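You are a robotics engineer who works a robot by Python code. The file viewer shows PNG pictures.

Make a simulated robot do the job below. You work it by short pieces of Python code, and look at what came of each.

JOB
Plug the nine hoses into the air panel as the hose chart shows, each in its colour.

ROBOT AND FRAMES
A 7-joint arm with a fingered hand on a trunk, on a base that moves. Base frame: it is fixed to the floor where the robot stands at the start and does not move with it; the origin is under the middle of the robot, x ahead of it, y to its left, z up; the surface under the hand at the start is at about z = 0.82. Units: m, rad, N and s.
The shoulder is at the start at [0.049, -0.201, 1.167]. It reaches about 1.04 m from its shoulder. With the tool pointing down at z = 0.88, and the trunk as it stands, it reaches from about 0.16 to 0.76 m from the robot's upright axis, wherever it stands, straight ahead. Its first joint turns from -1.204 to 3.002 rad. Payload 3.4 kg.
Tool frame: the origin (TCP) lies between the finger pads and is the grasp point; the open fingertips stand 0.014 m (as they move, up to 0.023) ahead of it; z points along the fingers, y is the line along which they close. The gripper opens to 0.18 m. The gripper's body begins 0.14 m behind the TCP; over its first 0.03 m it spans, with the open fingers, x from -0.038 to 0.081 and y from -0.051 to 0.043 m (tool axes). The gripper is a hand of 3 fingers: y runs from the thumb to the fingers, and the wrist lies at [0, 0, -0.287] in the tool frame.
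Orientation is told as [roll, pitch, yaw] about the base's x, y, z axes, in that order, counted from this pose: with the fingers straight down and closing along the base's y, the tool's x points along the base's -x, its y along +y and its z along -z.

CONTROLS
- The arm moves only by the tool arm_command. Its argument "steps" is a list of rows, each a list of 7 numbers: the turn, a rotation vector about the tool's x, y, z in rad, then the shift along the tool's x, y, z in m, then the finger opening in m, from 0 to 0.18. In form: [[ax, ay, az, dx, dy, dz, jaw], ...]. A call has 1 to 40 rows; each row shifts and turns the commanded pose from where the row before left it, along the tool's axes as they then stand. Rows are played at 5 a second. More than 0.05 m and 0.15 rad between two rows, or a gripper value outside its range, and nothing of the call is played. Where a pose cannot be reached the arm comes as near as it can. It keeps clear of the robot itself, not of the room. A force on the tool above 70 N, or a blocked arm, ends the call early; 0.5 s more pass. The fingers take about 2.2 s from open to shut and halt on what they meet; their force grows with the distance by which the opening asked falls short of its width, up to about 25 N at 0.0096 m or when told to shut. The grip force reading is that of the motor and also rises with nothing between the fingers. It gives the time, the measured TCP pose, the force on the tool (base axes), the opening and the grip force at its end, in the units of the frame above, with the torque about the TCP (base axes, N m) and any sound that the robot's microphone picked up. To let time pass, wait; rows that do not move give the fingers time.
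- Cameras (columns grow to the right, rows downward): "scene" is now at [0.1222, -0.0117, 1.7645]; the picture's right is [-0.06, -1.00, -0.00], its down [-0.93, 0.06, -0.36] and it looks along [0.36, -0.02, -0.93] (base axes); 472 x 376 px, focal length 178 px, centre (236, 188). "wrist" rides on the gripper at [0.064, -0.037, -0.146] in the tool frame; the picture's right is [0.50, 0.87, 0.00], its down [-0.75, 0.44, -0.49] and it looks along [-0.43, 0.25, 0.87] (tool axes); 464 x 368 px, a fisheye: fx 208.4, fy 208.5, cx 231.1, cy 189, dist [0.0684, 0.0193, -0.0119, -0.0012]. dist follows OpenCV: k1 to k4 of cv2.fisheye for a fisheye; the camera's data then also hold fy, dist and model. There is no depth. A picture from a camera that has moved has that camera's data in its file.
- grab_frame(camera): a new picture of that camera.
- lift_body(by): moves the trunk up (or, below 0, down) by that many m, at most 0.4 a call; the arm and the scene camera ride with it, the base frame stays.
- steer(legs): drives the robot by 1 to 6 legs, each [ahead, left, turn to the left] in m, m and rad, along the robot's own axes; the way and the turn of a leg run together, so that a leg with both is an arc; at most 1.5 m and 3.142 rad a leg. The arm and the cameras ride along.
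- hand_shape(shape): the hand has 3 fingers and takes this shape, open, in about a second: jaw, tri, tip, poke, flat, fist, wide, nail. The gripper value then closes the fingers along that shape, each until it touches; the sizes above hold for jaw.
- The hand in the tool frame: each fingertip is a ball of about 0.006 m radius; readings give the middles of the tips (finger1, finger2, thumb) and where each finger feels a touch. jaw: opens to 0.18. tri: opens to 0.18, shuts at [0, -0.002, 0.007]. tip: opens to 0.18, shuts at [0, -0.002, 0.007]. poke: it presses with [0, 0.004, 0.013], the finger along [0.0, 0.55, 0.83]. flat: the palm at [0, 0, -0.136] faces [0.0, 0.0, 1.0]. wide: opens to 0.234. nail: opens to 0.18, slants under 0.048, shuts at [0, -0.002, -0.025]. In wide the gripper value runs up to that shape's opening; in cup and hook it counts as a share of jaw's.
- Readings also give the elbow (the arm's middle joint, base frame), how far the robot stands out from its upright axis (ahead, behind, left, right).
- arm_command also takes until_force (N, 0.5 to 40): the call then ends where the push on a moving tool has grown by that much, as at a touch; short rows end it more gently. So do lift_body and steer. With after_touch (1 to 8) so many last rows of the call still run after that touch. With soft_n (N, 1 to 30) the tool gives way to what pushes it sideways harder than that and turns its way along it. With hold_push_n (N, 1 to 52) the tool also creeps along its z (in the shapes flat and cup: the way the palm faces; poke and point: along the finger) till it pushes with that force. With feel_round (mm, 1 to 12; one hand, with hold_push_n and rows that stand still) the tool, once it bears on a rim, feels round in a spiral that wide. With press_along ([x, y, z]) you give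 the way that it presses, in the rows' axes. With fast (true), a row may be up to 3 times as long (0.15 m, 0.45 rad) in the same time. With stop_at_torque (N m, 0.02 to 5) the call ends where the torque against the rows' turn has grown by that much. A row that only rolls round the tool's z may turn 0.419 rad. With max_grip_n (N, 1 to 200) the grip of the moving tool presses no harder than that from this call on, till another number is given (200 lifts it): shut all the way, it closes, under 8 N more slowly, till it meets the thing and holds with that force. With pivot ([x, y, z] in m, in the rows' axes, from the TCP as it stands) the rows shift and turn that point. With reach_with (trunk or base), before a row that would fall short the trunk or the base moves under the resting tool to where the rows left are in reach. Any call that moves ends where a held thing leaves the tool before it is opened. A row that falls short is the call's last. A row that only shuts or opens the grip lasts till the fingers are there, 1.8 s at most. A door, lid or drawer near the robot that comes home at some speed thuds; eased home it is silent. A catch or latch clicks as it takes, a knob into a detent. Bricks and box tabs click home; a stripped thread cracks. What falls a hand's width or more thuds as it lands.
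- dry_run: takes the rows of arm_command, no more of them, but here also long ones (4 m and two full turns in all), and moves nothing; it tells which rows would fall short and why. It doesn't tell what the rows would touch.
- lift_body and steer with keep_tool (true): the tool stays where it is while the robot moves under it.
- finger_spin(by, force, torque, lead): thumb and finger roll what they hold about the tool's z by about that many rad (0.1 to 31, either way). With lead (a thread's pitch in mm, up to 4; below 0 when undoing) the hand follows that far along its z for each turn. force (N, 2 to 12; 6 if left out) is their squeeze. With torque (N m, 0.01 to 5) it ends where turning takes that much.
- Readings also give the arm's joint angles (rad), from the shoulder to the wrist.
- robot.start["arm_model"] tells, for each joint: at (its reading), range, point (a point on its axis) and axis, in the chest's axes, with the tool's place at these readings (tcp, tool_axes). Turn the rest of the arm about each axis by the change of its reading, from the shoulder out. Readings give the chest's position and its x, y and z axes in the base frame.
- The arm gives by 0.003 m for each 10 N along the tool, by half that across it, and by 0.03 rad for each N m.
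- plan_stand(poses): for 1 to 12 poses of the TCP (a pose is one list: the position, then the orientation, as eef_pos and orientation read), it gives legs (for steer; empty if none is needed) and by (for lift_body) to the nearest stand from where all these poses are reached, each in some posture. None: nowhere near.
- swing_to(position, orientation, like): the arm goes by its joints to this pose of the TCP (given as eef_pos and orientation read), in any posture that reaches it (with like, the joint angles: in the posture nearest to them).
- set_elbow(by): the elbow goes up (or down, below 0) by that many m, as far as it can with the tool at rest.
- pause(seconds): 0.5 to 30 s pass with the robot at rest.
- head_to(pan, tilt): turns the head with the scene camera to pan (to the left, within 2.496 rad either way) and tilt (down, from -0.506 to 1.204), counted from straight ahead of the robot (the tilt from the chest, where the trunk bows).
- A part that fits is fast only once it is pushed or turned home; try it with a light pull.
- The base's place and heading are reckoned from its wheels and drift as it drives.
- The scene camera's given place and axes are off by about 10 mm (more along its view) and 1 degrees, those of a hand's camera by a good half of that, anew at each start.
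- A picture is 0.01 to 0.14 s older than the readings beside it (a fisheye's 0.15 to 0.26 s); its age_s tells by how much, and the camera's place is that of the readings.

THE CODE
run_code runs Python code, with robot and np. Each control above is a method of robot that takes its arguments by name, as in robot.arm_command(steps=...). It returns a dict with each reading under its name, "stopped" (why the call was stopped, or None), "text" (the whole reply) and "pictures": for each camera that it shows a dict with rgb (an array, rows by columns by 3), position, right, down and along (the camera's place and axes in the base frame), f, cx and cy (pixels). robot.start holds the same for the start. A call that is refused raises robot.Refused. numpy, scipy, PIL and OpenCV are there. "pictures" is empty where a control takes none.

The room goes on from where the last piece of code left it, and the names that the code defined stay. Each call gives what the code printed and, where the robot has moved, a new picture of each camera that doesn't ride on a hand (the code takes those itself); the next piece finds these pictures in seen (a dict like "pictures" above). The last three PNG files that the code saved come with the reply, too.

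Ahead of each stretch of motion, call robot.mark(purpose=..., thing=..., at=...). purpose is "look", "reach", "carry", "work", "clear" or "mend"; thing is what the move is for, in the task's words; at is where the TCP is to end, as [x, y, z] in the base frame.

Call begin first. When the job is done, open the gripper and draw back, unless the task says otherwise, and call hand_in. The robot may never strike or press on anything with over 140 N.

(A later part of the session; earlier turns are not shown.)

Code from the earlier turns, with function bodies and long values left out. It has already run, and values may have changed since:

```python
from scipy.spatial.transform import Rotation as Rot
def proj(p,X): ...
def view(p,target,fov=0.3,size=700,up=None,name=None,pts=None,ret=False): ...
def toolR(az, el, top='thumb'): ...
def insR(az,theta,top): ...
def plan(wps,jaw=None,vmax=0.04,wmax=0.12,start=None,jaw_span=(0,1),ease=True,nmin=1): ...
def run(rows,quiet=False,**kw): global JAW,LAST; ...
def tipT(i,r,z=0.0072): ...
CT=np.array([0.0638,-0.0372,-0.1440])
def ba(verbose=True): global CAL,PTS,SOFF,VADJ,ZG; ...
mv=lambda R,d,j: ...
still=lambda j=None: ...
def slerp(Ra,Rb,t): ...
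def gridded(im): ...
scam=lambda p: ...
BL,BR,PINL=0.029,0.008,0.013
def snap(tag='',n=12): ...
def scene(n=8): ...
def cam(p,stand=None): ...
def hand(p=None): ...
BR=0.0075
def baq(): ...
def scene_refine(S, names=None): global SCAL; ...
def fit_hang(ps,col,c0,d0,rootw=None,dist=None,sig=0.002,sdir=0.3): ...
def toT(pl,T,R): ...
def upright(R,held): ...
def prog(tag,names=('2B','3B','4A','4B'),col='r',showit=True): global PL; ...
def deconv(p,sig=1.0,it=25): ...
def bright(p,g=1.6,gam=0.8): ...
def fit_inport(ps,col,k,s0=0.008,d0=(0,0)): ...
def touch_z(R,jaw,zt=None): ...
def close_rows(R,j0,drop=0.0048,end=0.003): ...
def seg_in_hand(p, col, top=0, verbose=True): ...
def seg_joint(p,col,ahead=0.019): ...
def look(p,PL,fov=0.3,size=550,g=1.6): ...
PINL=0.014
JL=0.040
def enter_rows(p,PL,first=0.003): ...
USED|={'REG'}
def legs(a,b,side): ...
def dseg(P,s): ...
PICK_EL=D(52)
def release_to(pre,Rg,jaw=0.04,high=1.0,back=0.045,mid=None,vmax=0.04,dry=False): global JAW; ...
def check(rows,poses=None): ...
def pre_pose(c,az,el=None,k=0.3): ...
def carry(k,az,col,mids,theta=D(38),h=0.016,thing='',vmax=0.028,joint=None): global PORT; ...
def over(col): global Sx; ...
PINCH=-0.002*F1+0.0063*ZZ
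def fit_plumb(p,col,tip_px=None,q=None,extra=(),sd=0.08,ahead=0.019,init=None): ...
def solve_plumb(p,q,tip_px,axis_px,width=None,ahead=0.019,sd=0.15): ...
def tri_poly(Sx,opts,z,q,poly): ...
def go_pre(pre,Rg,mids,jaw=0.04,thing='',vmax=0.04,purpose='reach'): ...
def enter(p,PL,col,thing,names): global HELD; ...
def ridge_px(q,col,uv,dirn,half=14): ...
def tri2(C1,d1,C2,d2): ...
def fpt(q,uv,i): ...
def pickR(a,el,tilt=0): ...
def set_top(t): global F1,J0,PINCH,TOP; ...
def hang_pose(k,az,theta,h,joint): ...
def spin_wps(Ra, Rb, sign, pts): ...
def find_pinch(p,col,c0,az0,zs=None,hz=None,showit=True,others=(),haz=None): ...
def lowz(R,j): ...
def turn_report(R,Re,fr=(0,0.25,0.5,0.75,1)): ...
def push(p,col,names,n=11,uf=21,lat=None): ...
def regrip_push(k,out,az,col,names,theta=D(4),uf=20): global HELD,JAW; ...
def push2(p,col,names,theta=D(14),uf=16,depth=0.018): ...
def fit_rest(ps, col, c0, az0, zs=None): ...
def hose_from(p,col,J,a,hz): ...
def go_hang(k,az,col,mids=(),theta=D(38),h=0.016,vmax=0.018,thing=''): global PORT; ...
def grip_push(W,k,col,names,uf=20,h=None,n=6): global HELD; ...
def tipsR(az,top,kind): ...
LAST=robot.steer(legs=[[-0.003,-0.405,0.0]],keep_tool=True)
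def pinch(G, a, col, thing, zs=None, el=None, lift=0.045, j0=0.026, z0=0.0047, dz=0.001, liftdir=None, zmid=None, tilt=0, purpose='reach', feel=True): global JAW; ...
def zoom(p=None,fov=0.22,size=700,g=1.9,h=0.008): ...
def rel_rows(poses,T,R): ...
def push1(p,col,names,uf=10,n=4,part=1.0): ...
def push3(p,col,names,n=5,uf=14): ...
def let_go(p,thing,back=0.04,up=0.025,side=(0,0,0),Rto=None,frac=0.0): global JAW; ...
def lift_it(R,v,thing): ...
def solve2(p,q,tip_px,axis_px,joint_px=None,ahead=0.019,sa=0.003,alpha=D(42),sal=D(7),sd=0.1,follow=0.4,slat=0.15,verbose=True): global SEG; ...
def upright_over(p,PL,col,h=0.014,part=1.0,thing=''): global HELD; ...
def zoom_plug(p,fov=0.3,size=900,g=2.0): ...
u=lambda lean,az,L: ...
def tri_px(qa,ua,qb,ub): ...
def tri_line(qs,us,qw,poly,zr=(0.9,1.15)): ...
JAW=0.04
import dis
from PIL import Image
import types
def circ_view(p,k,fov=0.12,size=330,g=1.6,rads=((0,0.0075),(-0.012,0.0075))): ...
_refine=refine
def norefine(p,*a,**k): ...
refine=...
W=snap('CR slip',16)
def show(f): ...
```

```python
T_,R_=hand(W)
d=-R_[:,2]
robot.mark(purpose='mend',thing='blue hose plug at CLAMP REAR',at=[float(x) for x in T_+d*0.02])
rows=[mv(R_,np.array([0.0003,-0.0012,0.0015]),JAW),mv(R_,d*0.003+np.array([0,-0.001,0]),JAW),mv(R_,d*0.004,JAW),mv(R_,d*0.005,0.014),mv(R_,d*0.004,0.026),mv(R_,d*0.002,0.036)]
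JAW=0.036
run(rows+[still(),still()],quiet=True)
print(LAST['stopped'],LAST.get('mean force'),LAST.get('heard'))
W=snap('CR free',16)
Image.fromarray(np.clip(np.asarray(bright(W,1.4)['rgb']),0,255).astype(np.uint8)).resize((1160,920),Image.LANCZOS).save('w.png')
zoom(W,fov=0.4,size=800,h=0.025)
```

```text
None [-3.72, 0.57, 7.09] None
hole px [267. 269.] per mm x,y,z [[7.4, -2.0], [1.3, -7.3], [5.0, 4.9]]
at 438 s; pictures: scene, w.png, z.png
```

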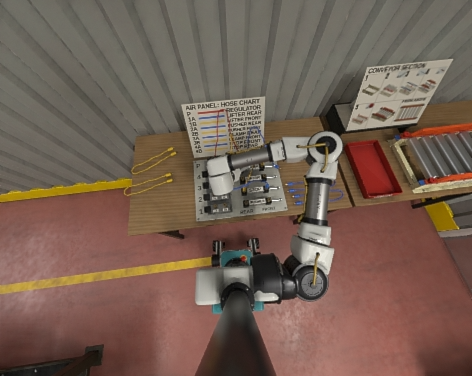

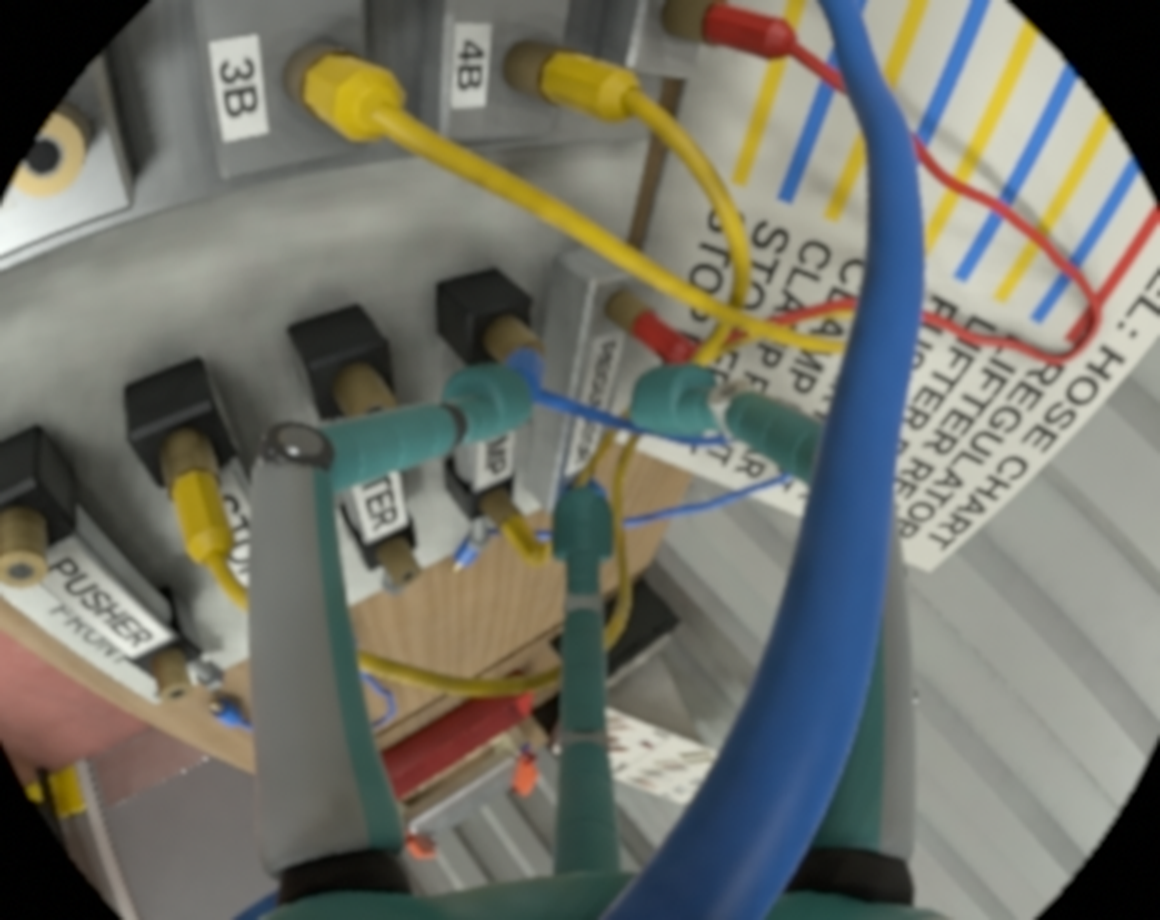

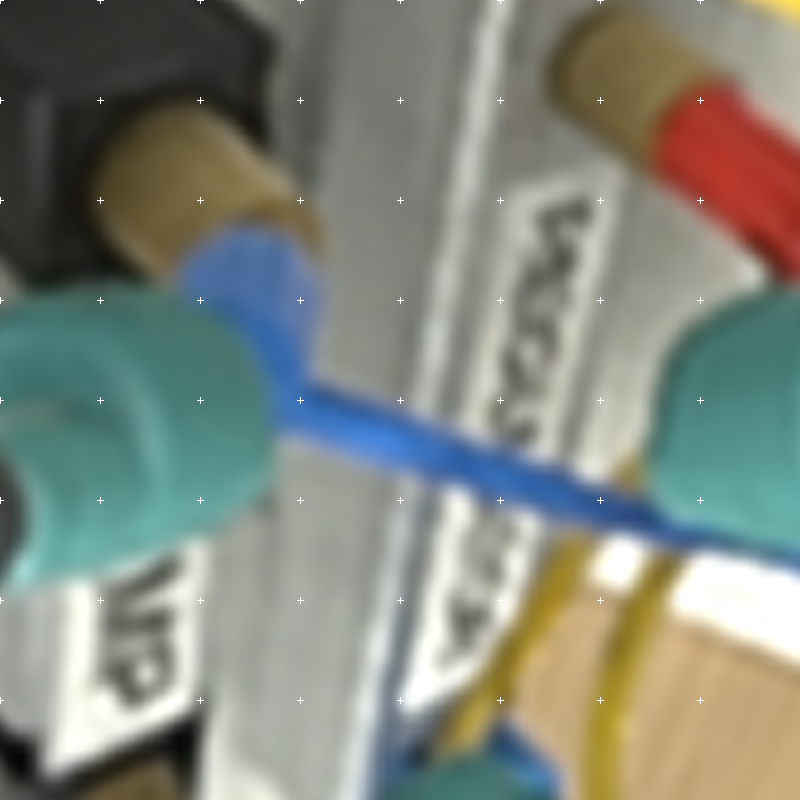

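```python
print(LAST['text'])
S=scene()
view(bright(cam(S),1.3),[0.70,-0.07,0.92],fov=0.45,size=900,up=(1,0,0),name='b.png')
T_,R_=hand(W)
for t in LAST['fingertips']: print((T_+R_@np.array(t)).round(4))
def plug_overlay(p,poses,fov=0.3,size=800,g=1.9,target=None):
    q=view(bright(cam(p),g),target,fov=fov,size=size,ret=True)
    return q
c=cam(W)
qq=view(bright(c,1.9),PTS['CR']+np.array([-0.005,0,0.015]),fov=0.22,size=800,ret=True)
im=np.ascontiguousarray(np.asarray(qq['rgb']).astype(np.uint8))
Image.fromarray(gridded(im) if True else im).save('z.png')
print('hole',proj(qq,PTS['CR']), [ (proj(qq,PTS['CR']+0.001*e)-proj(qq,PTS['CR'])).round(1) for e in np.eye(3)], c['position'])
print(BL,BR,PINL,JL,SEG)
```

```text
clock: 437.6
eef_pos: [0.6464, -0.0077, 0.9411]
orientation: [0.781, -0.003, -2.003]
contact_force: [-5.2, 1.2, 9.4]
mean force: [-3.72, 0.57, 7.09]
wrist_torque: [0.12, 0.26, 0.01]
gripper_width: 0.0408
grasp_force: 0.2
shape: jaw
fingertips: [[0.0202, 0.0112, 0.0072], [-0.0204, 0.0119, 0.0071], [-0.0004, -0.0271, 0.0067]]
touch: [-, -, [-0.0019, -0.0304, 0.0135]]
joint angles: [1.962, 0.318, -1.838, 2.016, -2.056, 1.703, -1.033]
elbow: [0.5022, -0.2548, 1.2785]
joints allow a turn about the tool's z of: [4.189, -2.094]
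trunk travel left (down, up): [-0.28, 0.262]
robot x, y, heading: [0.0941, 0.0423, -0.01]
stands out: [0.584, 0.287, 0.261, 0.361]
chest position: [0.1235, 0.0391, 1.1732]
chest axes: [[0.9958, -0.0031, -0.092], [0.0033, 1.0, 0.0018], [0.092, -0.0021, 0.9958]]
head pan, tilt: [-0.065, 1.201]
[0.6667 0.005  0.9438]
[ 0.6502 -0.0321  0.9446]
[ 0.6331 -0.0023  0.9173]
hole [325.51754148 239.56221525] [array([13.4, -3.8]), array([  2.3, -13.4]), array([9.2, 8.9])] [0.54936153 0.1111563  1.02139402]
0.029 0.0075 0.014 0.04 [-0.05042576 -0.0291714  -0.99830169]
at 438 s; pictures: b.png, z.png
```

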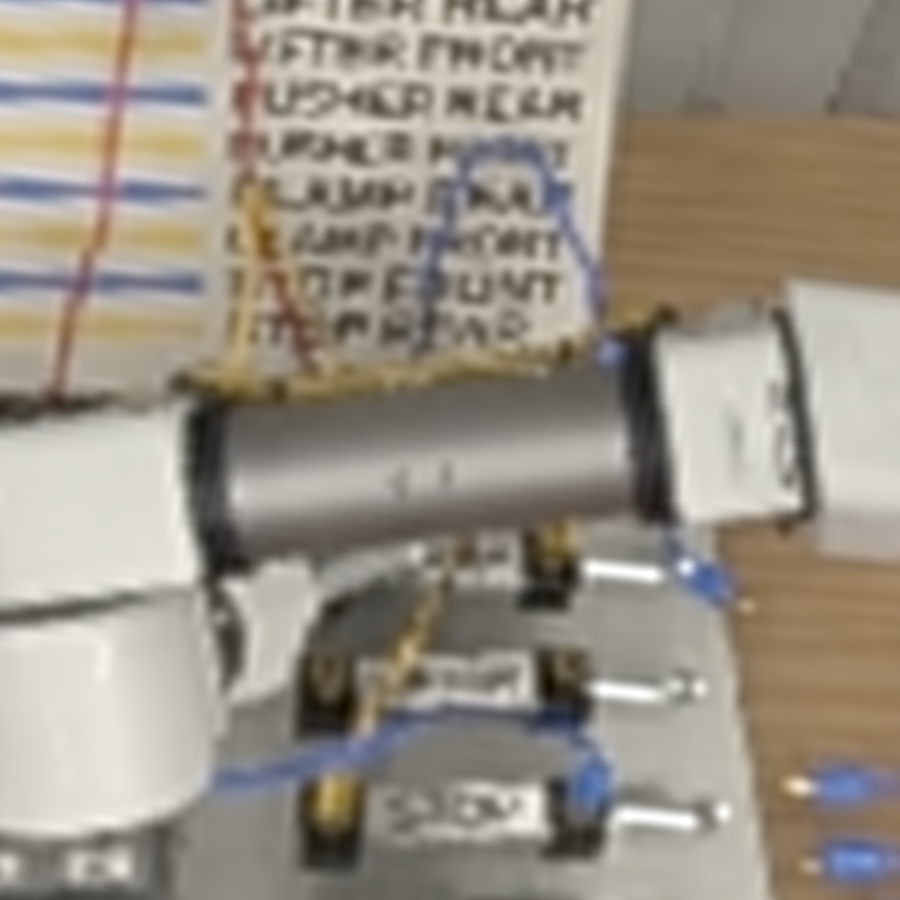

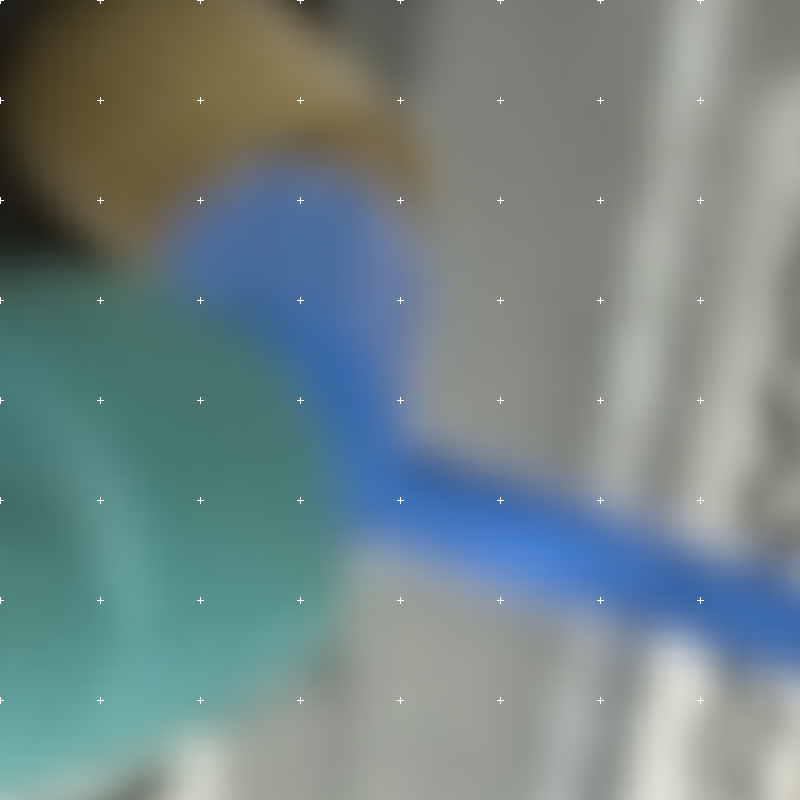

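```python
def thumb_now():
    W=snap('thumb',4); T_,R_=hand(W)
    return W,T_,R_,T_+R_@np.array(LAST['fingertips'][2])
def arc_steps(n,Ft=5.5,deg=6,k='CR'):
    for i in range(n):
        W,T_,R_,B=thumb_now(); v=B-PTS[k]; r=np.linalg.norm(v); u=v/r
        F=np.array(LAST.get('mean force') or LAST['contact_force']); Fa=F@u
        ang=np.degrees(np.arccos(u[2]))
        print('v',(v*1000).round(1),'r %.1f lean %.1f Fa %.1f'%(r*1000,ang,Fa),'Flat',(F-Fa*u).round(1),'touch',LAST.get('touch'))
        if ang<2: break
        axv=np.cross(u,[0,0,1.]); axv/=np.linalg.norm(axv)
        dr=np.clip((Fa-Ft)*0.0004,-0.0018,0.0008)
        v2=Rot.from_rotvec(axv*np.radians(min(deg,ang))).as_matrix()@u*(r+dr)
        run([mv(R_,v2-v,JAW),still(),still()],quiet=True)
        if LAST['stopped']: print(LAST['stopped']); break
    W,T_,R_,B=thumb_now(); v=B-PTS[k]; r=np.linalg.norm(v); u=v/r
    F=np.array(LAST.get('mean force') or LAST['contact_force']); Fa=F@u
    print('v',(v*1000).round(1),'r %.1f lean %.1f Fa %.1f'%(r*1000,np.degrees(np.arccos(u[2])),Fa),'Flat',(F-Fa*u).round(1),'touch',LAST.get('touch'),LAST.get('heard'))
    W=snap('arc',16); zoom(W,fov=0.36,size=800,h=0.02)
    return W
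robot.mark(purpose='mend',thing='blue hose plug at CLAMP REAR',at=[0.679,-0.019,0.947])
W=arc_steps(2)
```

```text
v [-32.5  12.3  35.1] r 49.4 lean 44.8 Fa 7.6 Flat [ 1.3 -1.3  1.7] touch [None, None, [-0.0019, -0.0304, 0.0135]]
v [-26.5  10.9  39.9] r 49.1 lean 35.6 Fa 11.6 Flat [-1.7 -0.3 -1. ] touch [None, None, [-0.003, -0.026, 0.0147]]
v [-21.    8.5  44.9] r 50.3 lean 26.8 Fa 7.9 Flat [-0.1 -0.7  0.1] touch [None, None, [-0.0022, -0.0245, 0.0139]] None
hole px [287. 288.] per mm x,y,z [[8.4, -2.3], [1.1, -8.3], [5.4, 5.3]]
at 440 s; pictures: scene, z.png
```

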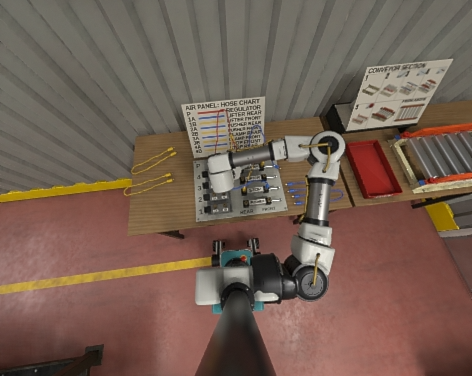

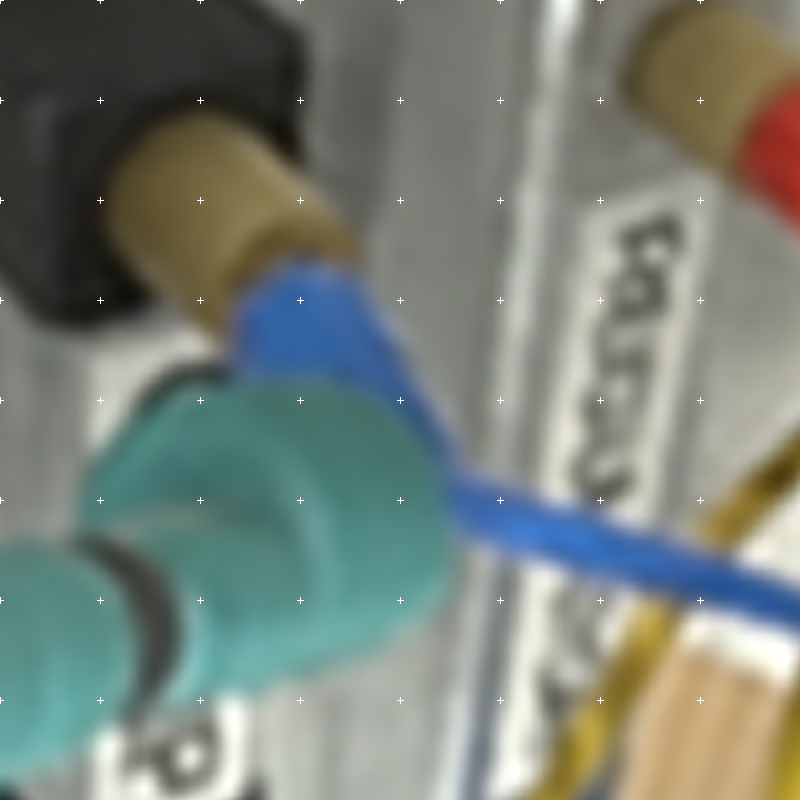

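```python
W=arc_steps(3,Ft=7,deg=6.5)
```

```text
v [-21.    8.5  44.9] r 50.3 lean 26.8 Fa 7.9 Flat [-0.1 -0.7  0.1] touch [None, None, [-0.0022, -0.0245, 0.0139]]
v [-17.1   7.8  45.3] r 49.0 lean 22.6 Fa 6.6 Flat [ 0.1 -0.6  0.1] touch [None, None, [-0.0009, -0.0264, 0.0149]]
v [-10.7   2.8  46.9] r 48.2 lean 13.3 Fa 5.3 Flat [ 0.3 -0.3  0.1] touch [None, None, [-0.0007, -0.0254, 0.0154]]
v [-6.   3.3 47.5] r 48.0 lean 8.2 Fa 3.2 Flat [ 0.2 -0.3  0. ] touch [None, None, [-0.0046, -0.0271, 0.0141]] None
hole px [290. 287.] per mm x,y,z [[9.1, -2.5], [0.5, -8.7], [5.2, 5.3]]
at 446 s; pictures: scene, z.png
```

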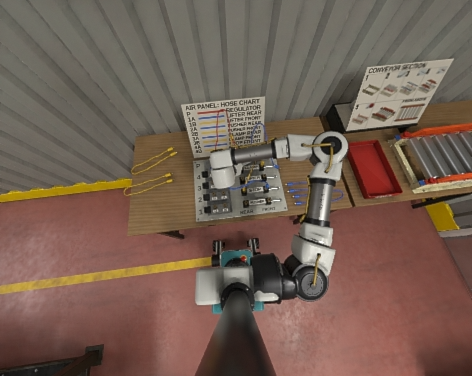

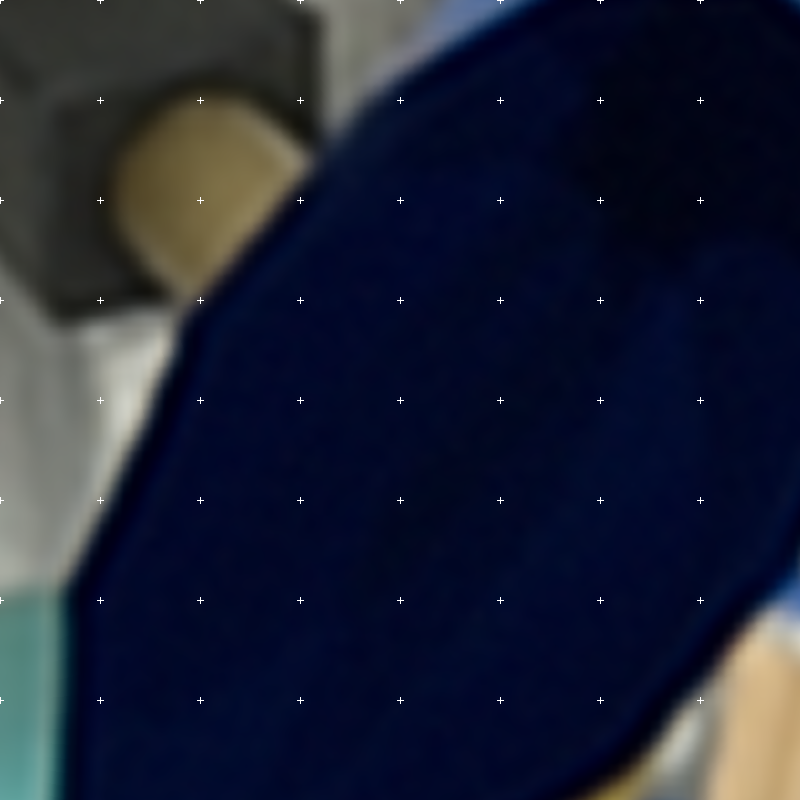

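```python
def tstate(k='CR'):
    W,T_,R_,B=thumb_now(); v=B-PTS[k]
    F=np.array(LAST.get('mean force') or LAST['contact_force'])
    t=LAST.get('touch'); t=t[2] if t else None
    nrm=None
    if t is not None:
        dd=R_@(np.array(t)-np.array(LAST['fingertips'][2])); nrm=dd
    print('ball',(v*1000).round(1),'F',F,'contact off',None if nrm is None else (nrm*1000).round(1),'tip',LAST['fingertips'][2],LAST.get('heard'))
    return R_,v,F,nrm
robot.mark(purpose='work',thing='blue hose plug into CLAMP REAR',at=[0.679,-0.019,0.94])
R_,v,F,nrm=tstate()
run([mv(R_,np.array([0.0015,-0.001,-0.0015]),JAW),mv(R_,np.array([0.001,-0.0005,-0.0015]),JAW),still(),still()],quiet=True)
R_,v,F,nrm=tstate()
W=snap('arc',16); zoom(W,fov=0.36,size=800,h=0.02)
```

```text
ball [-5.6  3.3 46.9] F [-0.22 -0.09  3.25] contact off [ 1.4 -5.5 -6.3] tip [-0.0002, -0.0252, 0.0071] None
ball [-2.4  1.2 42.8] F [-0.17 -0.07  4.94] contact off [-0.1 -2.5 -5.2] tip [-0.0001, -0.0244, 0.0082] None
hole px [287. 283.] per mm x,y,z [[9.3, -2.5], [0.6, -8.9], [5.3, 5.5]]
at 447 s; pictures: scene, z.png
```

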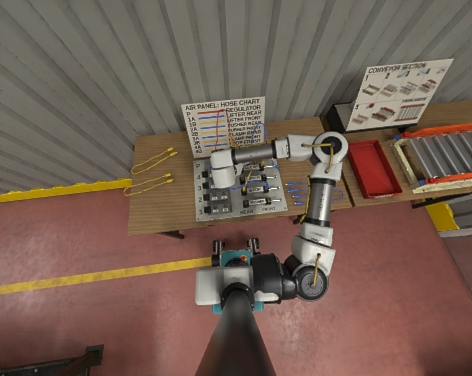

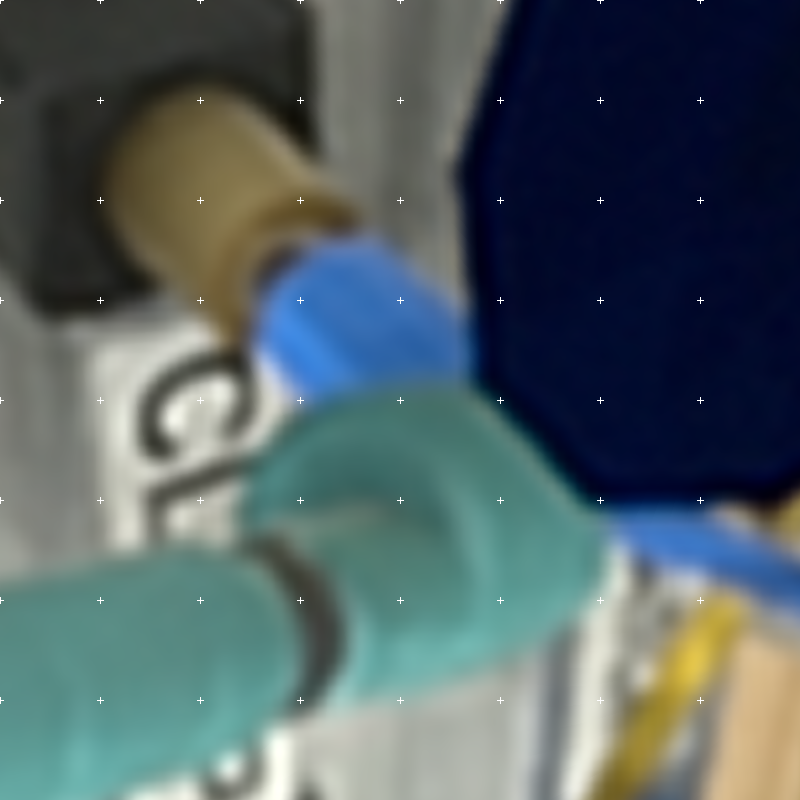

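```python
for i in range(5):
    lat=np.array([-0.0005-v[0],0.0008-v[1],0])*0.5
    lat=np.clip(lat,-0.001,0.001)
    run([mv(R_,lat+np.array([0,0,-0.002]),JAW),still(),still()],quiet=True)
    heard=LAST.get('heard')
    R_,v,F,nrm=tstate()
    if heard=='snap': USED.add('CR'); break
    if F[2]>20 or F[2]<2 or LAST['stopped']: break
W=snap('arc',16); zoom(W,fov=0.36,size=800,h=0.02); print(USED)
```

```text
ball [-1.4  1.6 44. ] F [-1.46 -0.09  6.01] contact off [ 0.2 -1.9 -6.8] tip [0.0006, -0.0229, 0.0067] None
ball [-1.4  1.2 43.3] F [-3.02 -0.59  8.8 ] contact off [-1.2 -2.  -6. ] tip [0.0006, -0.0229, 0.0067] None
ball [-0.3  1.6 42.7] F [-3.18 -0.18 13.04] contact off [-1.8 -1.6 -4.7] tip [0.0005, -0.0222, 0.007] None
ball [-0.2  1.3 43. ] F [-2.85  0.27 17.06] contact off [-1.3 -0.8 -6.5] tip [0.0005, -0.0222, 0.007] None
ball [-2.3  1.2 41.6] F [-2.49 -0.07 18.31] contact off [ 1.4 -1.9 -5.3] tip [-0.0004, -0.023, 0.0065] None
hole px [285. 281.] per mm x,y,z [[9.4, -2.6], [0.6, -8.9], [5.4, 5.6]]
{'REG', '4A', 'SR', 'P', '3B', 'CF', '4B', 'SF'}
at 451 s; pictures: scene, z.png
```

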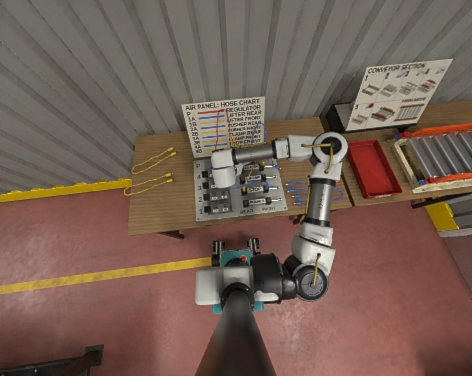

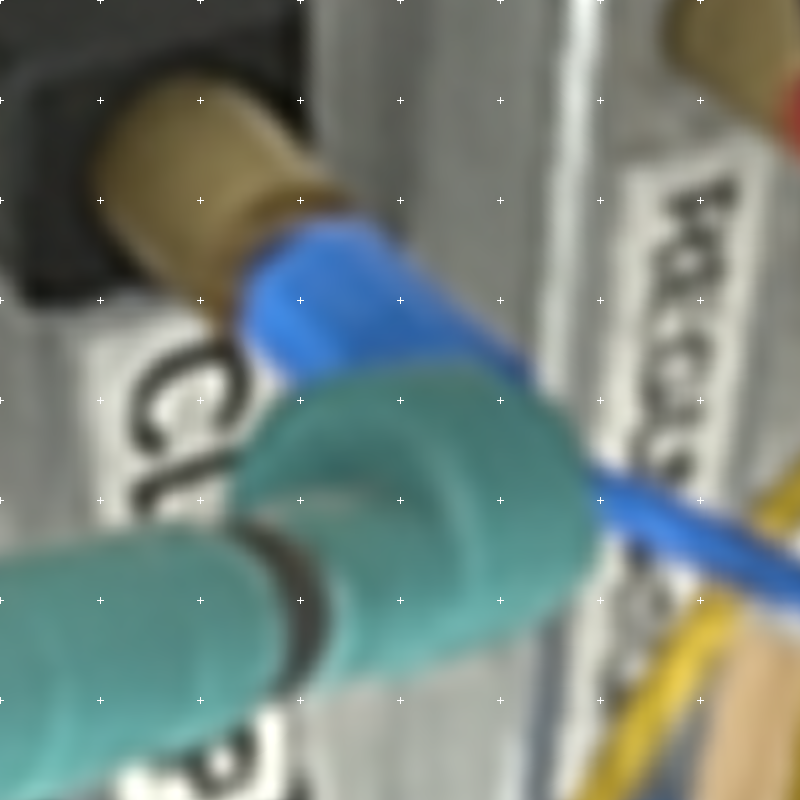

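```python
for i in range(4):
    lat=np.clip(np.array([F[0],F[1],0])*0.0005,-0.0013,0.0013)
    run([mv(R_,lat+np.array([0,0,-0.0012]),JAW),still(),still()],quiet=True)
    heard=LAST.get('heard')
    R_,v,F,nrm=tstate()
    if heard=='snap': USED.add('CR'); break
    if F[2]>26 or F[2]<2 or LAST['stopped']: break
W=snap('arc',16); zoom(W,fov=0.36,size=800,h=0.02); print(USED)
```

```text
ball [-2.7  0.6 38. ] F [-1.59  0.32 15.44] contact off [ 3.1 -0.8 -6.4] tip [0.0002, -0.0246, 0.0073] snap
hole px [283. 280.] per mm x,y,z [[9.4, -2.6], [0.6, -9.0], [5.5, 5.7]]
{'REG', '4A', 'SR', 'CR', 'P', '3B', 'CF', '4B', 'SF'}
at 452 s; pictures: scene, z.png
```

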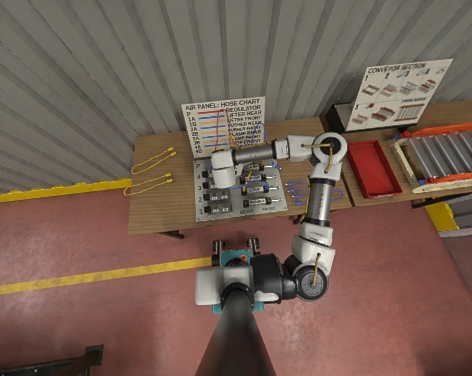

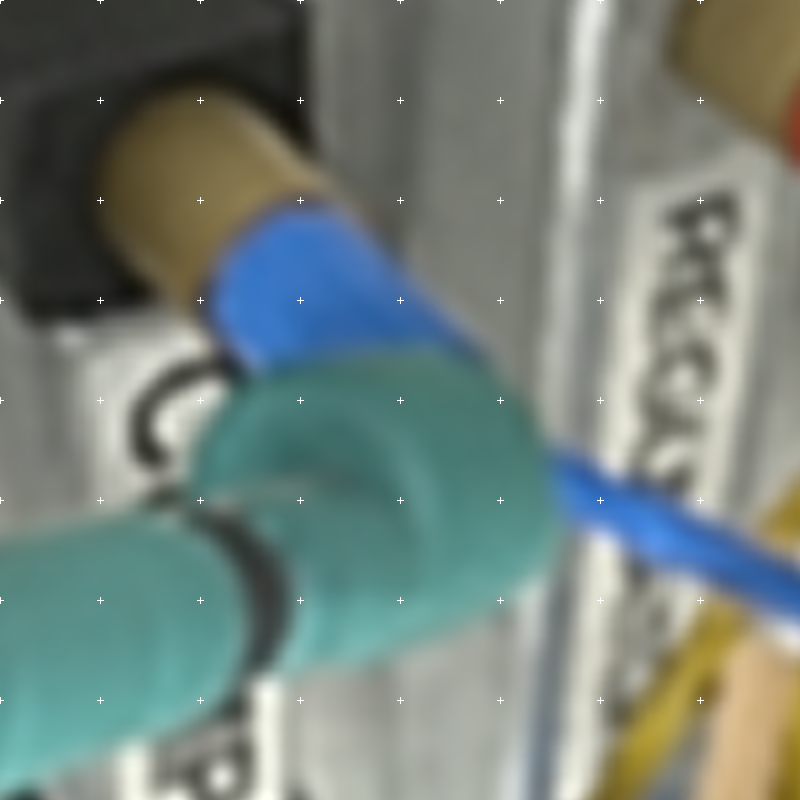

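```python
T_,R_=hand(W)
p1=T_+np.array([-0.002,0.001,0.012]); p2=T_+np.array([-0.022,0.008,0.05]); p3=T_+np.array([-0.035,-0.002,0.11]); p4=np.array([0.635,-0.075,1.10])
Rq=insR(np.radians(-45),np.radians(30),'thumb')
rows,poses=plan([(p1,R_),(p2,R_),(p3,slerp(R_,Rq,0.25)),(p4,Rq)],jaw=0.036,vmax=0.03,wmax=0.1,start=(T_,R_))
print(check(rows,poses))
robot.mark(purpose='clear',thing='blue hose at CLAMP REAR',at=[float(x) for x in p4])
run(rows+[still(),still()],quiet=True); print(LAST['stopped'],LAST.get('mean force'),LAST['joint angles'])
W=snap('after CR',12); S=scene()
Image.fromarray(np.clip(np.asarray(bright(W,1.3)['rgb']),0,255).astype(np.uint8)).resize((1160,920),Image.LANCZOS).save('w.png')
qs=view(bright(cam(S),1.3),[0.68,-0.12,0.9],fov=0.5,size=900,up=(1,0,0),ret=True)
Image.fromarray(gridded(np.asarray(qs['rgb']).astype(np.uint8))).save('b.png')
```

```text
10 every row is in reach | model: end [ 2.32  0.48 -1.87  1.76 -1.48  1.7  -1.21] err 0.0000
True
None [0.05, -0.02, -0.28] [2.272, 0.485, -1.799, 1.775, -1.522, 1.759, -1.176]
at 455 s; pictures: scene, w.png, b.png
```

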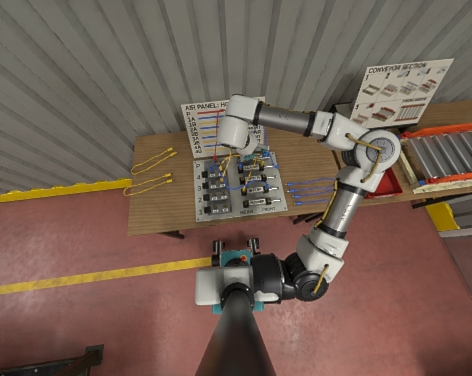

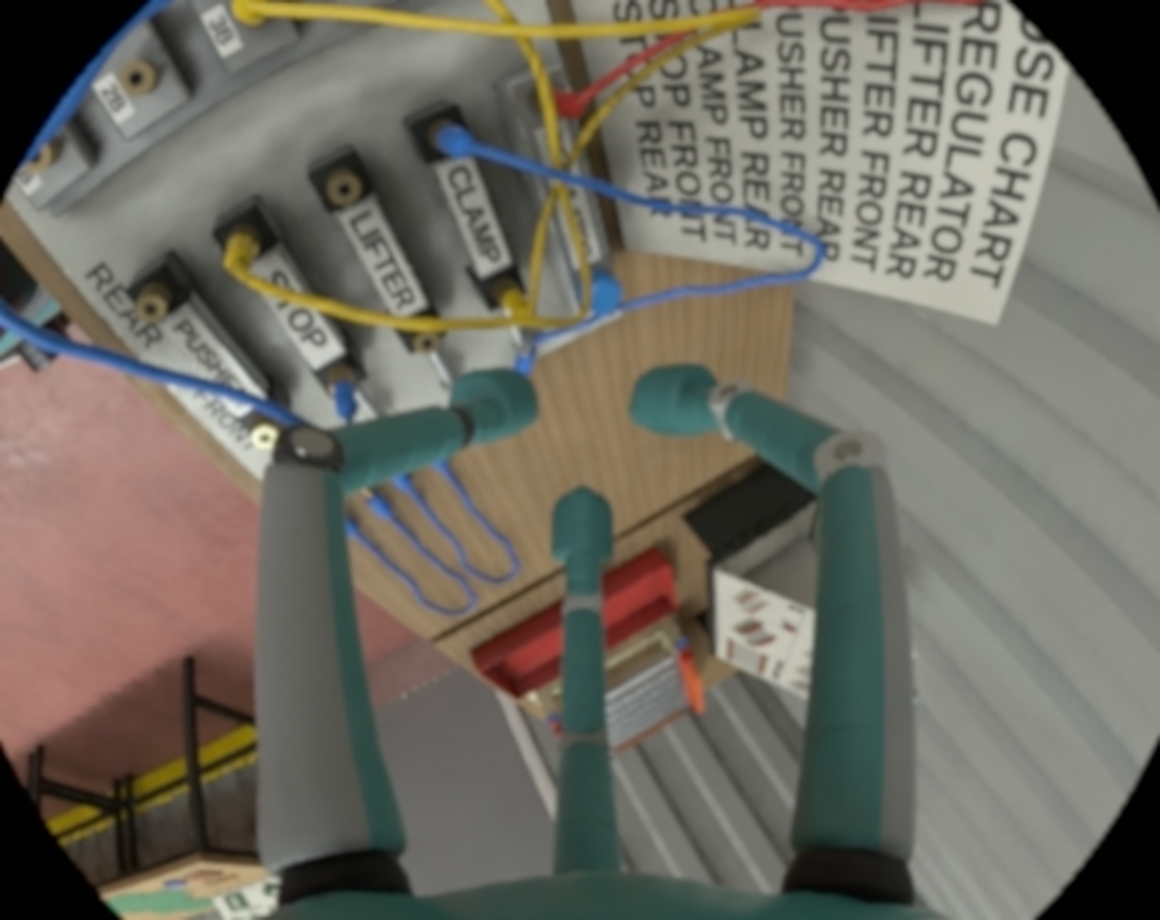

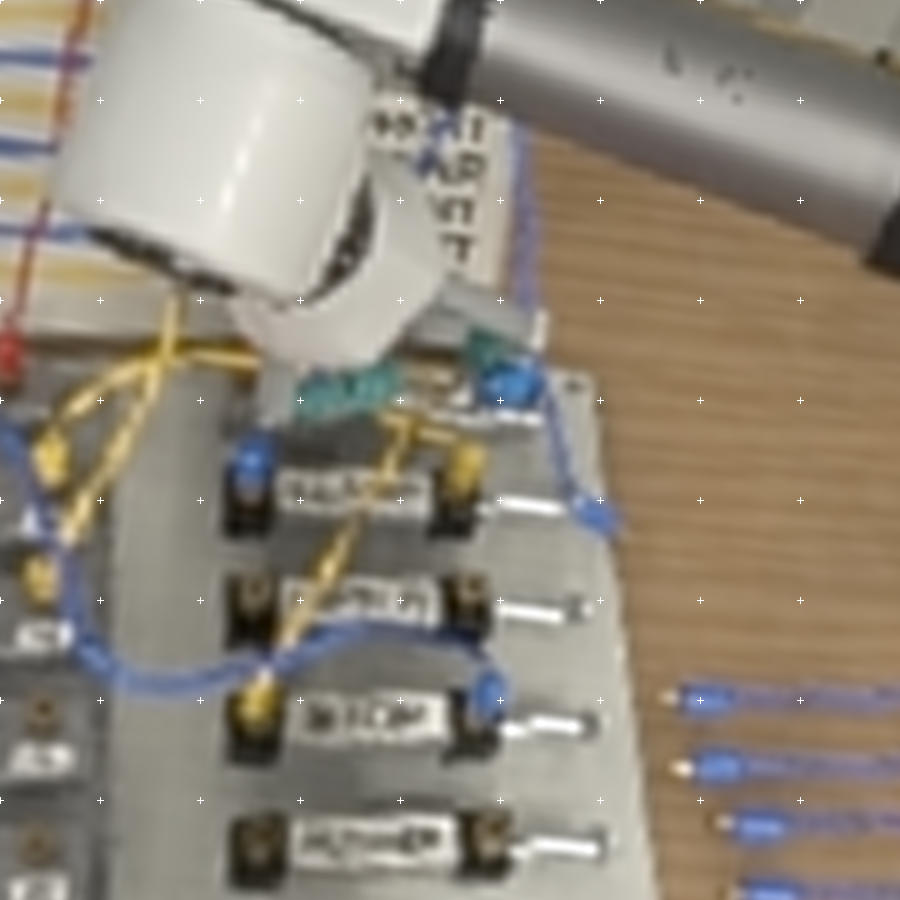

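```python
refine(W)
cw=cam(W)
qw=view(bright(cw,1.5),[0.73,-0.14,0.89],fov=0.62,size=1000,up=(1,0,0),ret=True)
Image.fromarray(gridded(np.asarray(qw['rgb']).astype(np.uint8))).save('w.png')
qw2=view(bright(cw,1.6),[0.675,-0.215,0.85],fov=0.2,size=800,up=(1,0,0),ret=True)
Image.fromarray(gridded(np.asarray(qw2['rgb']).astype(np.uint8))).save('z.png')
show(tri_line); show(tri_px); show(pinch); show(pre_pose); show(go_pre)
```

```text
ports ['2B', 'PR', 'LR', 'LF'] adj [-0.8  0.5  0.5  0.5  1.  -0.1] rms px 0.11
tri_line
5: np .array qs 'position' binary_subscr call1 =>C ray ('qs', 'us') call2 =>d np .linspace L0 zr 251 list_append call6 call0 =>('zs', 'C') ('d', 'zs') C 2 binary_subscr - d 2 binary_subscr / None None build_slice None T2 binary_subscr * + =>X
6: np .array poly float call2 =>poly np .vstack range len poly call1 1 - call1 get_iter i swap L0 swap get_iter for_iter:to L2 =>i np .linspace ('poly', 'i') binary_subscr ('poly', 'i') 1 + binary_subscr 25 call3 list_append jump_backward:to L1 end_for swap =>i call1 =>pp
7: np .array X get_iter x swap L0 swap get_iter for_iter:to L4 =>x proj ('qw', 'x') call2 list_append jump_backward:to L3 end_for swap =>x call1 =>uv np .min np .linalg .norm uv None None build_slice None T2 binary_subscr pp None binary_subscr - 2 ('axis',) call2 1 ('axis',) call2 =>('e', 'e') .argmin call0 =>('i', 'X') i binary_subscr .round 3 call1 ('e', 'i') binary_subscr .round 1 call1 T2 return_value
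None: swap
6: swap =>i reraise
None: swap
7: swap =>x reraise
tri_px
2: tri2 np .array qa 'position' binary_subscr call1 ray ('qa', 'ua') call2 np .array qb 'position' binary_subscr call1 ray ('qb', 'ub') call2 call4 unpack_sequence =>('P1', 'P2') ('P1', 'P2') + 2 / np .linalg .norm ('P1', 'P2') - call1 T2 return_value
pinch
4: hand call0 unpack_sequence =>T =>R el copy pop_jump_if_true:to L1 PICK_EL =>el pickR ('a', 'el') tilt call3 =>Rg np .array G float call2 =>P zs pop_jump_if_not_none:to L2 ZT jump_forward:to L3 zs =>zs
5: np .cross L0 (0, 0, 1.0) dirv a call1 call2 =>l range 3 call1 get_iter i swap L0 swap get_iter for_iter:to L6 =>i tipT i 1 0 call3 F1 @ 0 compare_op:bool(<) pop_jump_if_true:to L5 jump_backward:to L4 i list_append jump_backward:to L4 end_for =>pair =>i
6: Rg tipT pair 0 binary_subscr 0.0098 0.007 call3 tipT pair 1 binary_subscr 0.0098 0.007 call3 + @ 2 / =>mid P l mid l @ * - =>P
7: zmid pop_jump_if_not_none:to L7 ('zs', 'z0') + jump_forward:to L8 zmid lowz Rg j0 call2 - P 2 =>None
8: plan direct pop_jump_if_false:to L9 L0 jump_forward:to L10 P L0 (0, 0, 0.018) + Rg T2 L1 P L0 (0, 0, 0.003) + Rg T2 L1 + j0 T R T2 0.014 0.1 ('jaw', 'start', 'vmax', 'wmax') call5 unpack_sequence =>r1 =>_
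9: r1 get_iter for_iter:to L12 =>r j0 r 6 =>None jump_backward:to L11 end_for
10: r1 mv Rg L0 (0, 0, -0.003) j0 call3 still j0 call1 still j0 call1 L3 += =>r1
11: check r1 call1 pop_jump_if_true:to L13 return_const:False
12: robot .mark ('purpose', 'thing') P get_iter v swap L0 swap get_iter for_iter:to L15 =>v float v call1 list_append jump_backward:to L14 end_for swap =>v ('purpose', 'thing', 'at') call3 run r1 True ('quiet',) call2 LAST 'mean force' binary_subscr 2 binary_subscr =>fz print LAST 'stopped' binary_subscr 'touch' LAST 'mean force' binary_subscr 'z' LAST 'eef_pos' binary_subscr 2 binary_subscr round P 2 binary_subscr 4 call2 call6
13: LAST 'stopped' binary_subscr pop_jump_if_false:to L16 return_const:False
14: 0 =>corr
15: feel pop_jump_if_false:to L22 zmid pop_jump_if_not_none:to L22
16: range 2 call1 get_iter for_iter:to L19 =>k
17: fz 0.6 compare_op:bool(>) pop_jump_if_false:to L18 jump_forward:to L20
18: run mv Rg L0 (0, 0, -0.0015) j0 call3 still j0 call1 still j0 call1 L3 True ('quiet',) call2 LAST 'mean force' binary_subscr 2 binary_subscr =>fz print '  lower' LAST 'mean force' binary_subscr LAST 'eef_pos' binary_subscr 2 binary_subscr call3 jump_backward:to L17
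16: end_for
19: fz 9 compare_op:bool(>) pop_jump_if_false:to L21 print 'blocked' call1 return_const:False
20: max fz 2 - -1.5 call2 0.0003 * =>corr
21: np .linspace j0 0.007 5 call3 =>js np .linspace 0 dz unary_negative 5 call3 np .array js get_iter j swap L0 swap get_iter for_iter:to L24 =>j lowz Rg j call2 list_append jump_backward:to L23 end_for swap =>j call1 - =>zz zz 1 None copy copy copy binary_slice corr += swap swap swap =>None
22: run range 4 call1 get_iter i swap L0 swap get_iter for_iter:to L26 =>i mv Rg 0 0 zz i 1 + binary_subscr zz i binary_subscr - L3 js i 1 + binary_subscr call3 list_append jump_backward:to L25 end_for swap =>i still 0.003 call1 L1 2 * + True ('quiet',) call2 print LAST 'stopped' binary_subscr 'w' LAST 'gripper_width' binary_subscr 'grip' LAST 'grasp_force' binary_subscr 'F' LAST 'contact_force' binary_subscr LAST 'fingertips' binary_subscr LAST 'clock' binary_subscr call9
23: LAST 'stopped' binary_subscr pop_jump_if_true:to L27 LAST 'gripper_width' binary_subscr 0.004 compare_op:bool(<) pop_jump_if_true:to L27 LAST 'grasp_force' binary_subscr 9 compare_op:bool(<) pop_jump_if_false:to L28 return_const:False
24: np .array liftdir pop_jump_if_none:to L29 liftdir jump_forward:to L30 L0 (0, 0, 1.0) call1 lift * =>v
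25: robot .mark 'carry' thing P v + get_iter x swap L0 swap get_iter for_iter:to L32 =>x float x call1 list_append jump_backward:to L31 end_for swap =>x ('purpose', 'thing', 'at') call3
26: run (0.15, 0.33, 0.34, 0.18) get_iter w swap L0 swap get_iter for_iter:to L34 =>w mv Rg v w * JAW call3 list_append jump_backward:to L33 end_for swap =>w still call0 still call0 L2 + True ('quiet',) call2 print LAST 'stopped' binary_subscr 'w' LAST 'gripper_width' binary_subscr 'grip' LAST 'grasp_force' binary_subscr LAST 'fingertips' binary_subscr LAST 'joint angles' binary_subscr call7
27: snap 'lifted' call1 =>W
28: Image .fromarray tview W 0.9 500 1.3 ('fov', 'size', 'g') call4 'rgb' binary_subscr call1 .save 'a.png' call1 return_const:True
None: swap
5: swap =>i reraise
None: swap
12: swap =>v reraise
None: swap
21: swap =>j reraise
None: swap
22: swap =>i reraise
None: swap
25: swap =>x reraise
None: swap
26: swap =>w reraise
pre_pose
16: toolR ('az', 'el') copy pop_jump_if_true:to L1 PICK_EL TOP call3 =>Rg np .array c float call2 dirv az call1 0.012 * - =>('G', 'c') 2 binary_subscr 0.012 + G 2 =>None
17: ('G', 'Rg') CT k * @ + Rg T2 return_value
go_pre
2: hand call0 unpack_sequence =>('T', 'R')
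3: mids get_iter m swap L0 swap get_iter for_iter:to L2 =>m np .array m None 3 binary_slice float call2 slerp ('R', 'Rg') m 3 binary_subscr call3 T2 list_append jump_backward:to L1 end_for swap =>m pre L0 (0, 0, 0.02) + slerp ('R', 'Rg') 0.97 call3 T2 ('pre', 'Rg') T2 L2 + =>wps
4: plan ('wps', 'jaw') ('T', 'R') T2 vmax 0.135 ('jaw', 'start', 'vmax', 'wmax') call5 unpack_sequence =>('rows', 'poses')
5: check ('rows', 'poses') call2 pop_jump_if_true:to L3 return_const:None
6: robot .mark ('purpose', 'thing') pre get_iter v swap L0 swap get_iter for_iter:to L5 =>v float v call1 list_append jump_backward:to L4 end_for swap =>v ('purpose', 'thing', 'at') call3
7: run rows still jaw call1 L1 2 * + True ('quiet',) call2 print LAST 'stopped' binary_subscr LAST 'eef_pos' binary_subscr LAST .get 'heard' call1 call3
8: snap 'pre' 12 call2 =>('W', 'W') return_value
None: swap
3: swap =>m reraise
None: swap
6: swap =>v reraise
at 455 s; pictures: w.png, z.png
```

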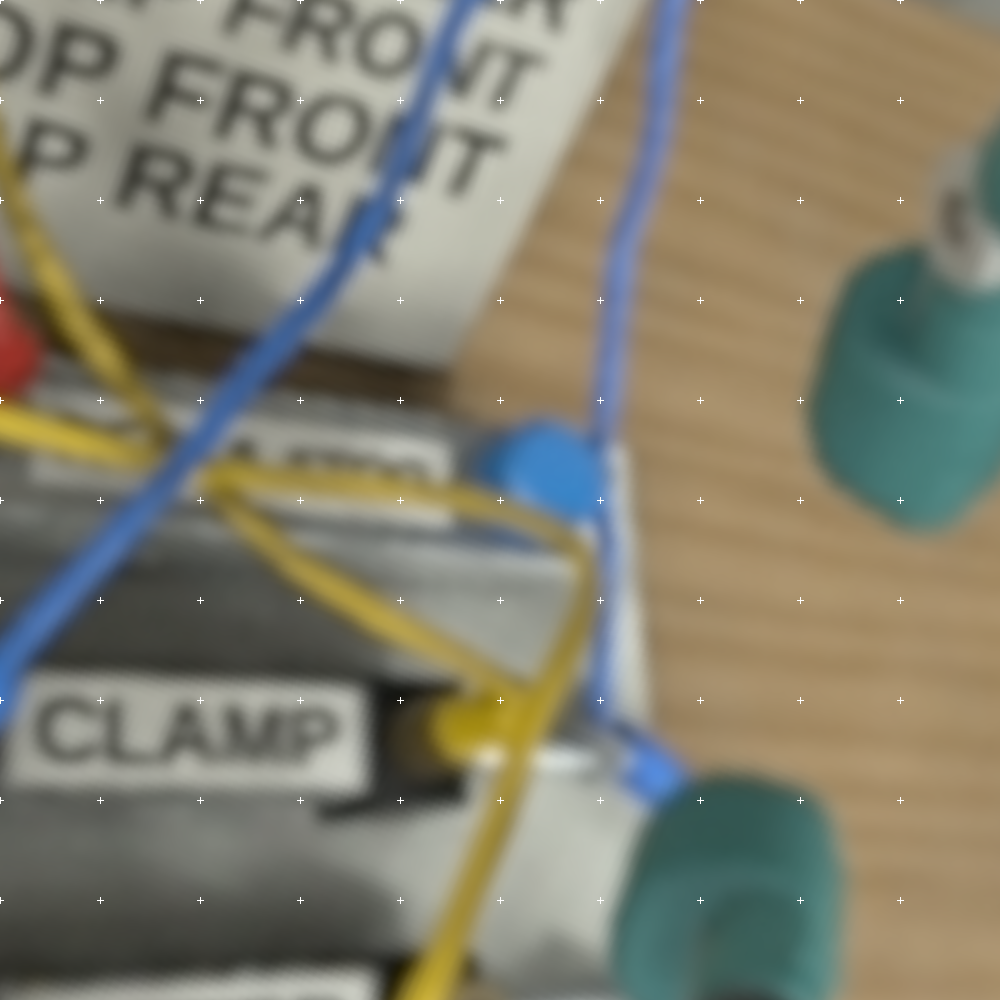

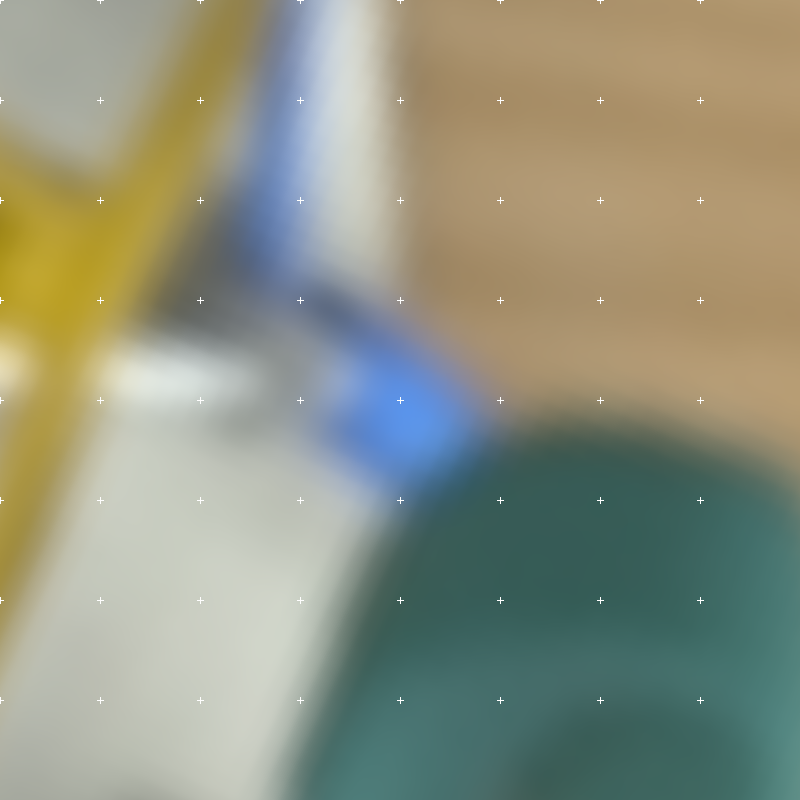

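```python
poly=[(605,722),(600,640),(603,540),(603,440),(610,340),(622,250),(645,180),(662,100),(672,0)]
for u in [(572,500),(565,470),(552,420),(540,370),(527,310),(522,220),(520,130)]:
    print(u,tri_line(qs,u,qw,poly,zr=(0.81,1.1)))
print('barrel',tri_px(qs,(597,517),qw,(655,775)))
print('knob',tri_px(qs,(512,385),qw,(545,470)))
print('chart BR',tri_px(qs,(493,345),qw,(447,368)))
qs2=view(bright(cam(S),1.3),[0.85,-0.12,1.0],fov=0.35,size=700,up=(1,0,0),ret=True)
Image.fromarray(gridded(np.asarray(qs2['rgb']).astype(np.uint8))).save('b.png')
qw3=view(bright(cw,1.3),[0.85,-0.12,1.0],fov=0.9,size=900,up=(0,0,1),ret=True)
Image.fromarray(gridded(np.asarray(qw3['rgb']).astype(np.uint8))).save('w.png')
print(PICK_EL,CT,PINCH); show(pickR); show(toolR); show(insR); show(lowz); show(tipT)
```

```text
(572, 500) (array([ 0.689, -0.209,  0.834]), np.float64(4.6))
(565, 470) (array([ 0.703, -0.202,  0.845]), np.float64(1.0))
(552, 420) (array([ 0.727, -0.19 ,  0.862]), np.float64(1.2))
(540, 370) (array([ 0.751, -0.179,  0.88 ]), np.float64(0.4))
(527, 310) (array([ 0.778, -0.166,  0.903]), np.float64(1.6))
(522, 220) (array([ 0.816, -0.155,  0.939]), np.float64(0.7))
(520, 130) (array([ 0.871, -0.152,  0.953]), np.float64(93.5))
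barrel (array([ 0.67432107, -0.22133742,  0.84287923]), np.float64(0.000400105356394007))
knob (array([ 0.7467284 , -0.16480877,  0.87046078]), np.float64(0.004445832000951144))
chart BR (array([ 0.79692927, -0.16171751,  0.82551792]), np.float64(0.004182113460394356))
0.9075712110370514 [ 0.0638 -0.0372 -0.144 ] [3.6739404e-19 2.0000000e-03 6.3000000e-03]
pickR
1: Rot .from_rotvec dirv a call1 tilt * call1 .as_matrix call0 toolR ('a', 'el') TOP call3 @ return_value
toolR
38: np .array np .cos az call1 np .sin az call1 0 L3 call1 =>h np .cos el call1 h * np .array 0 0 np .sin el call1 unary_negative L3 call1 + =>z
39: np .sin el call1 h * np .array 0 0 np .cos el call1 L3 call1 + =>up
40: up unary_negative =>y np .cross ('y', 'z') call2 =>x np .c_ ('x', 'y') z T3 binary_subscr =>R
41: R Rz 0 -2 np .pi * 3 / 2 np .pi * 3 / ('thumb', 'f1', 'f2') build_const_key_map top binary_subscr call1 @ return_value
insR
2: toolR az np .pi 2 / theta - 'thumb' call3 Rz np .pi call1 @ Rz 0 -2 np .pi * 3 / 2 np .pi * 3 / ('thumb', 'f1', 'f2') build_const_key_map top binary_subscr call1 @ return_value
lowz
None: make_cell:R make_cell:j
1: min R j T2 <code> make_function set_function_attribute:closure (0, 1, 2) get_iter call0 call1 return_value
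tipT
16: D L0 (30, 150, 270) i binary_subscr call1 =>a np .array r np .cos a call1 * r np .sin a call1 * z L3 call1 return_value
at 455 s; pictures: b.png, w.png
```

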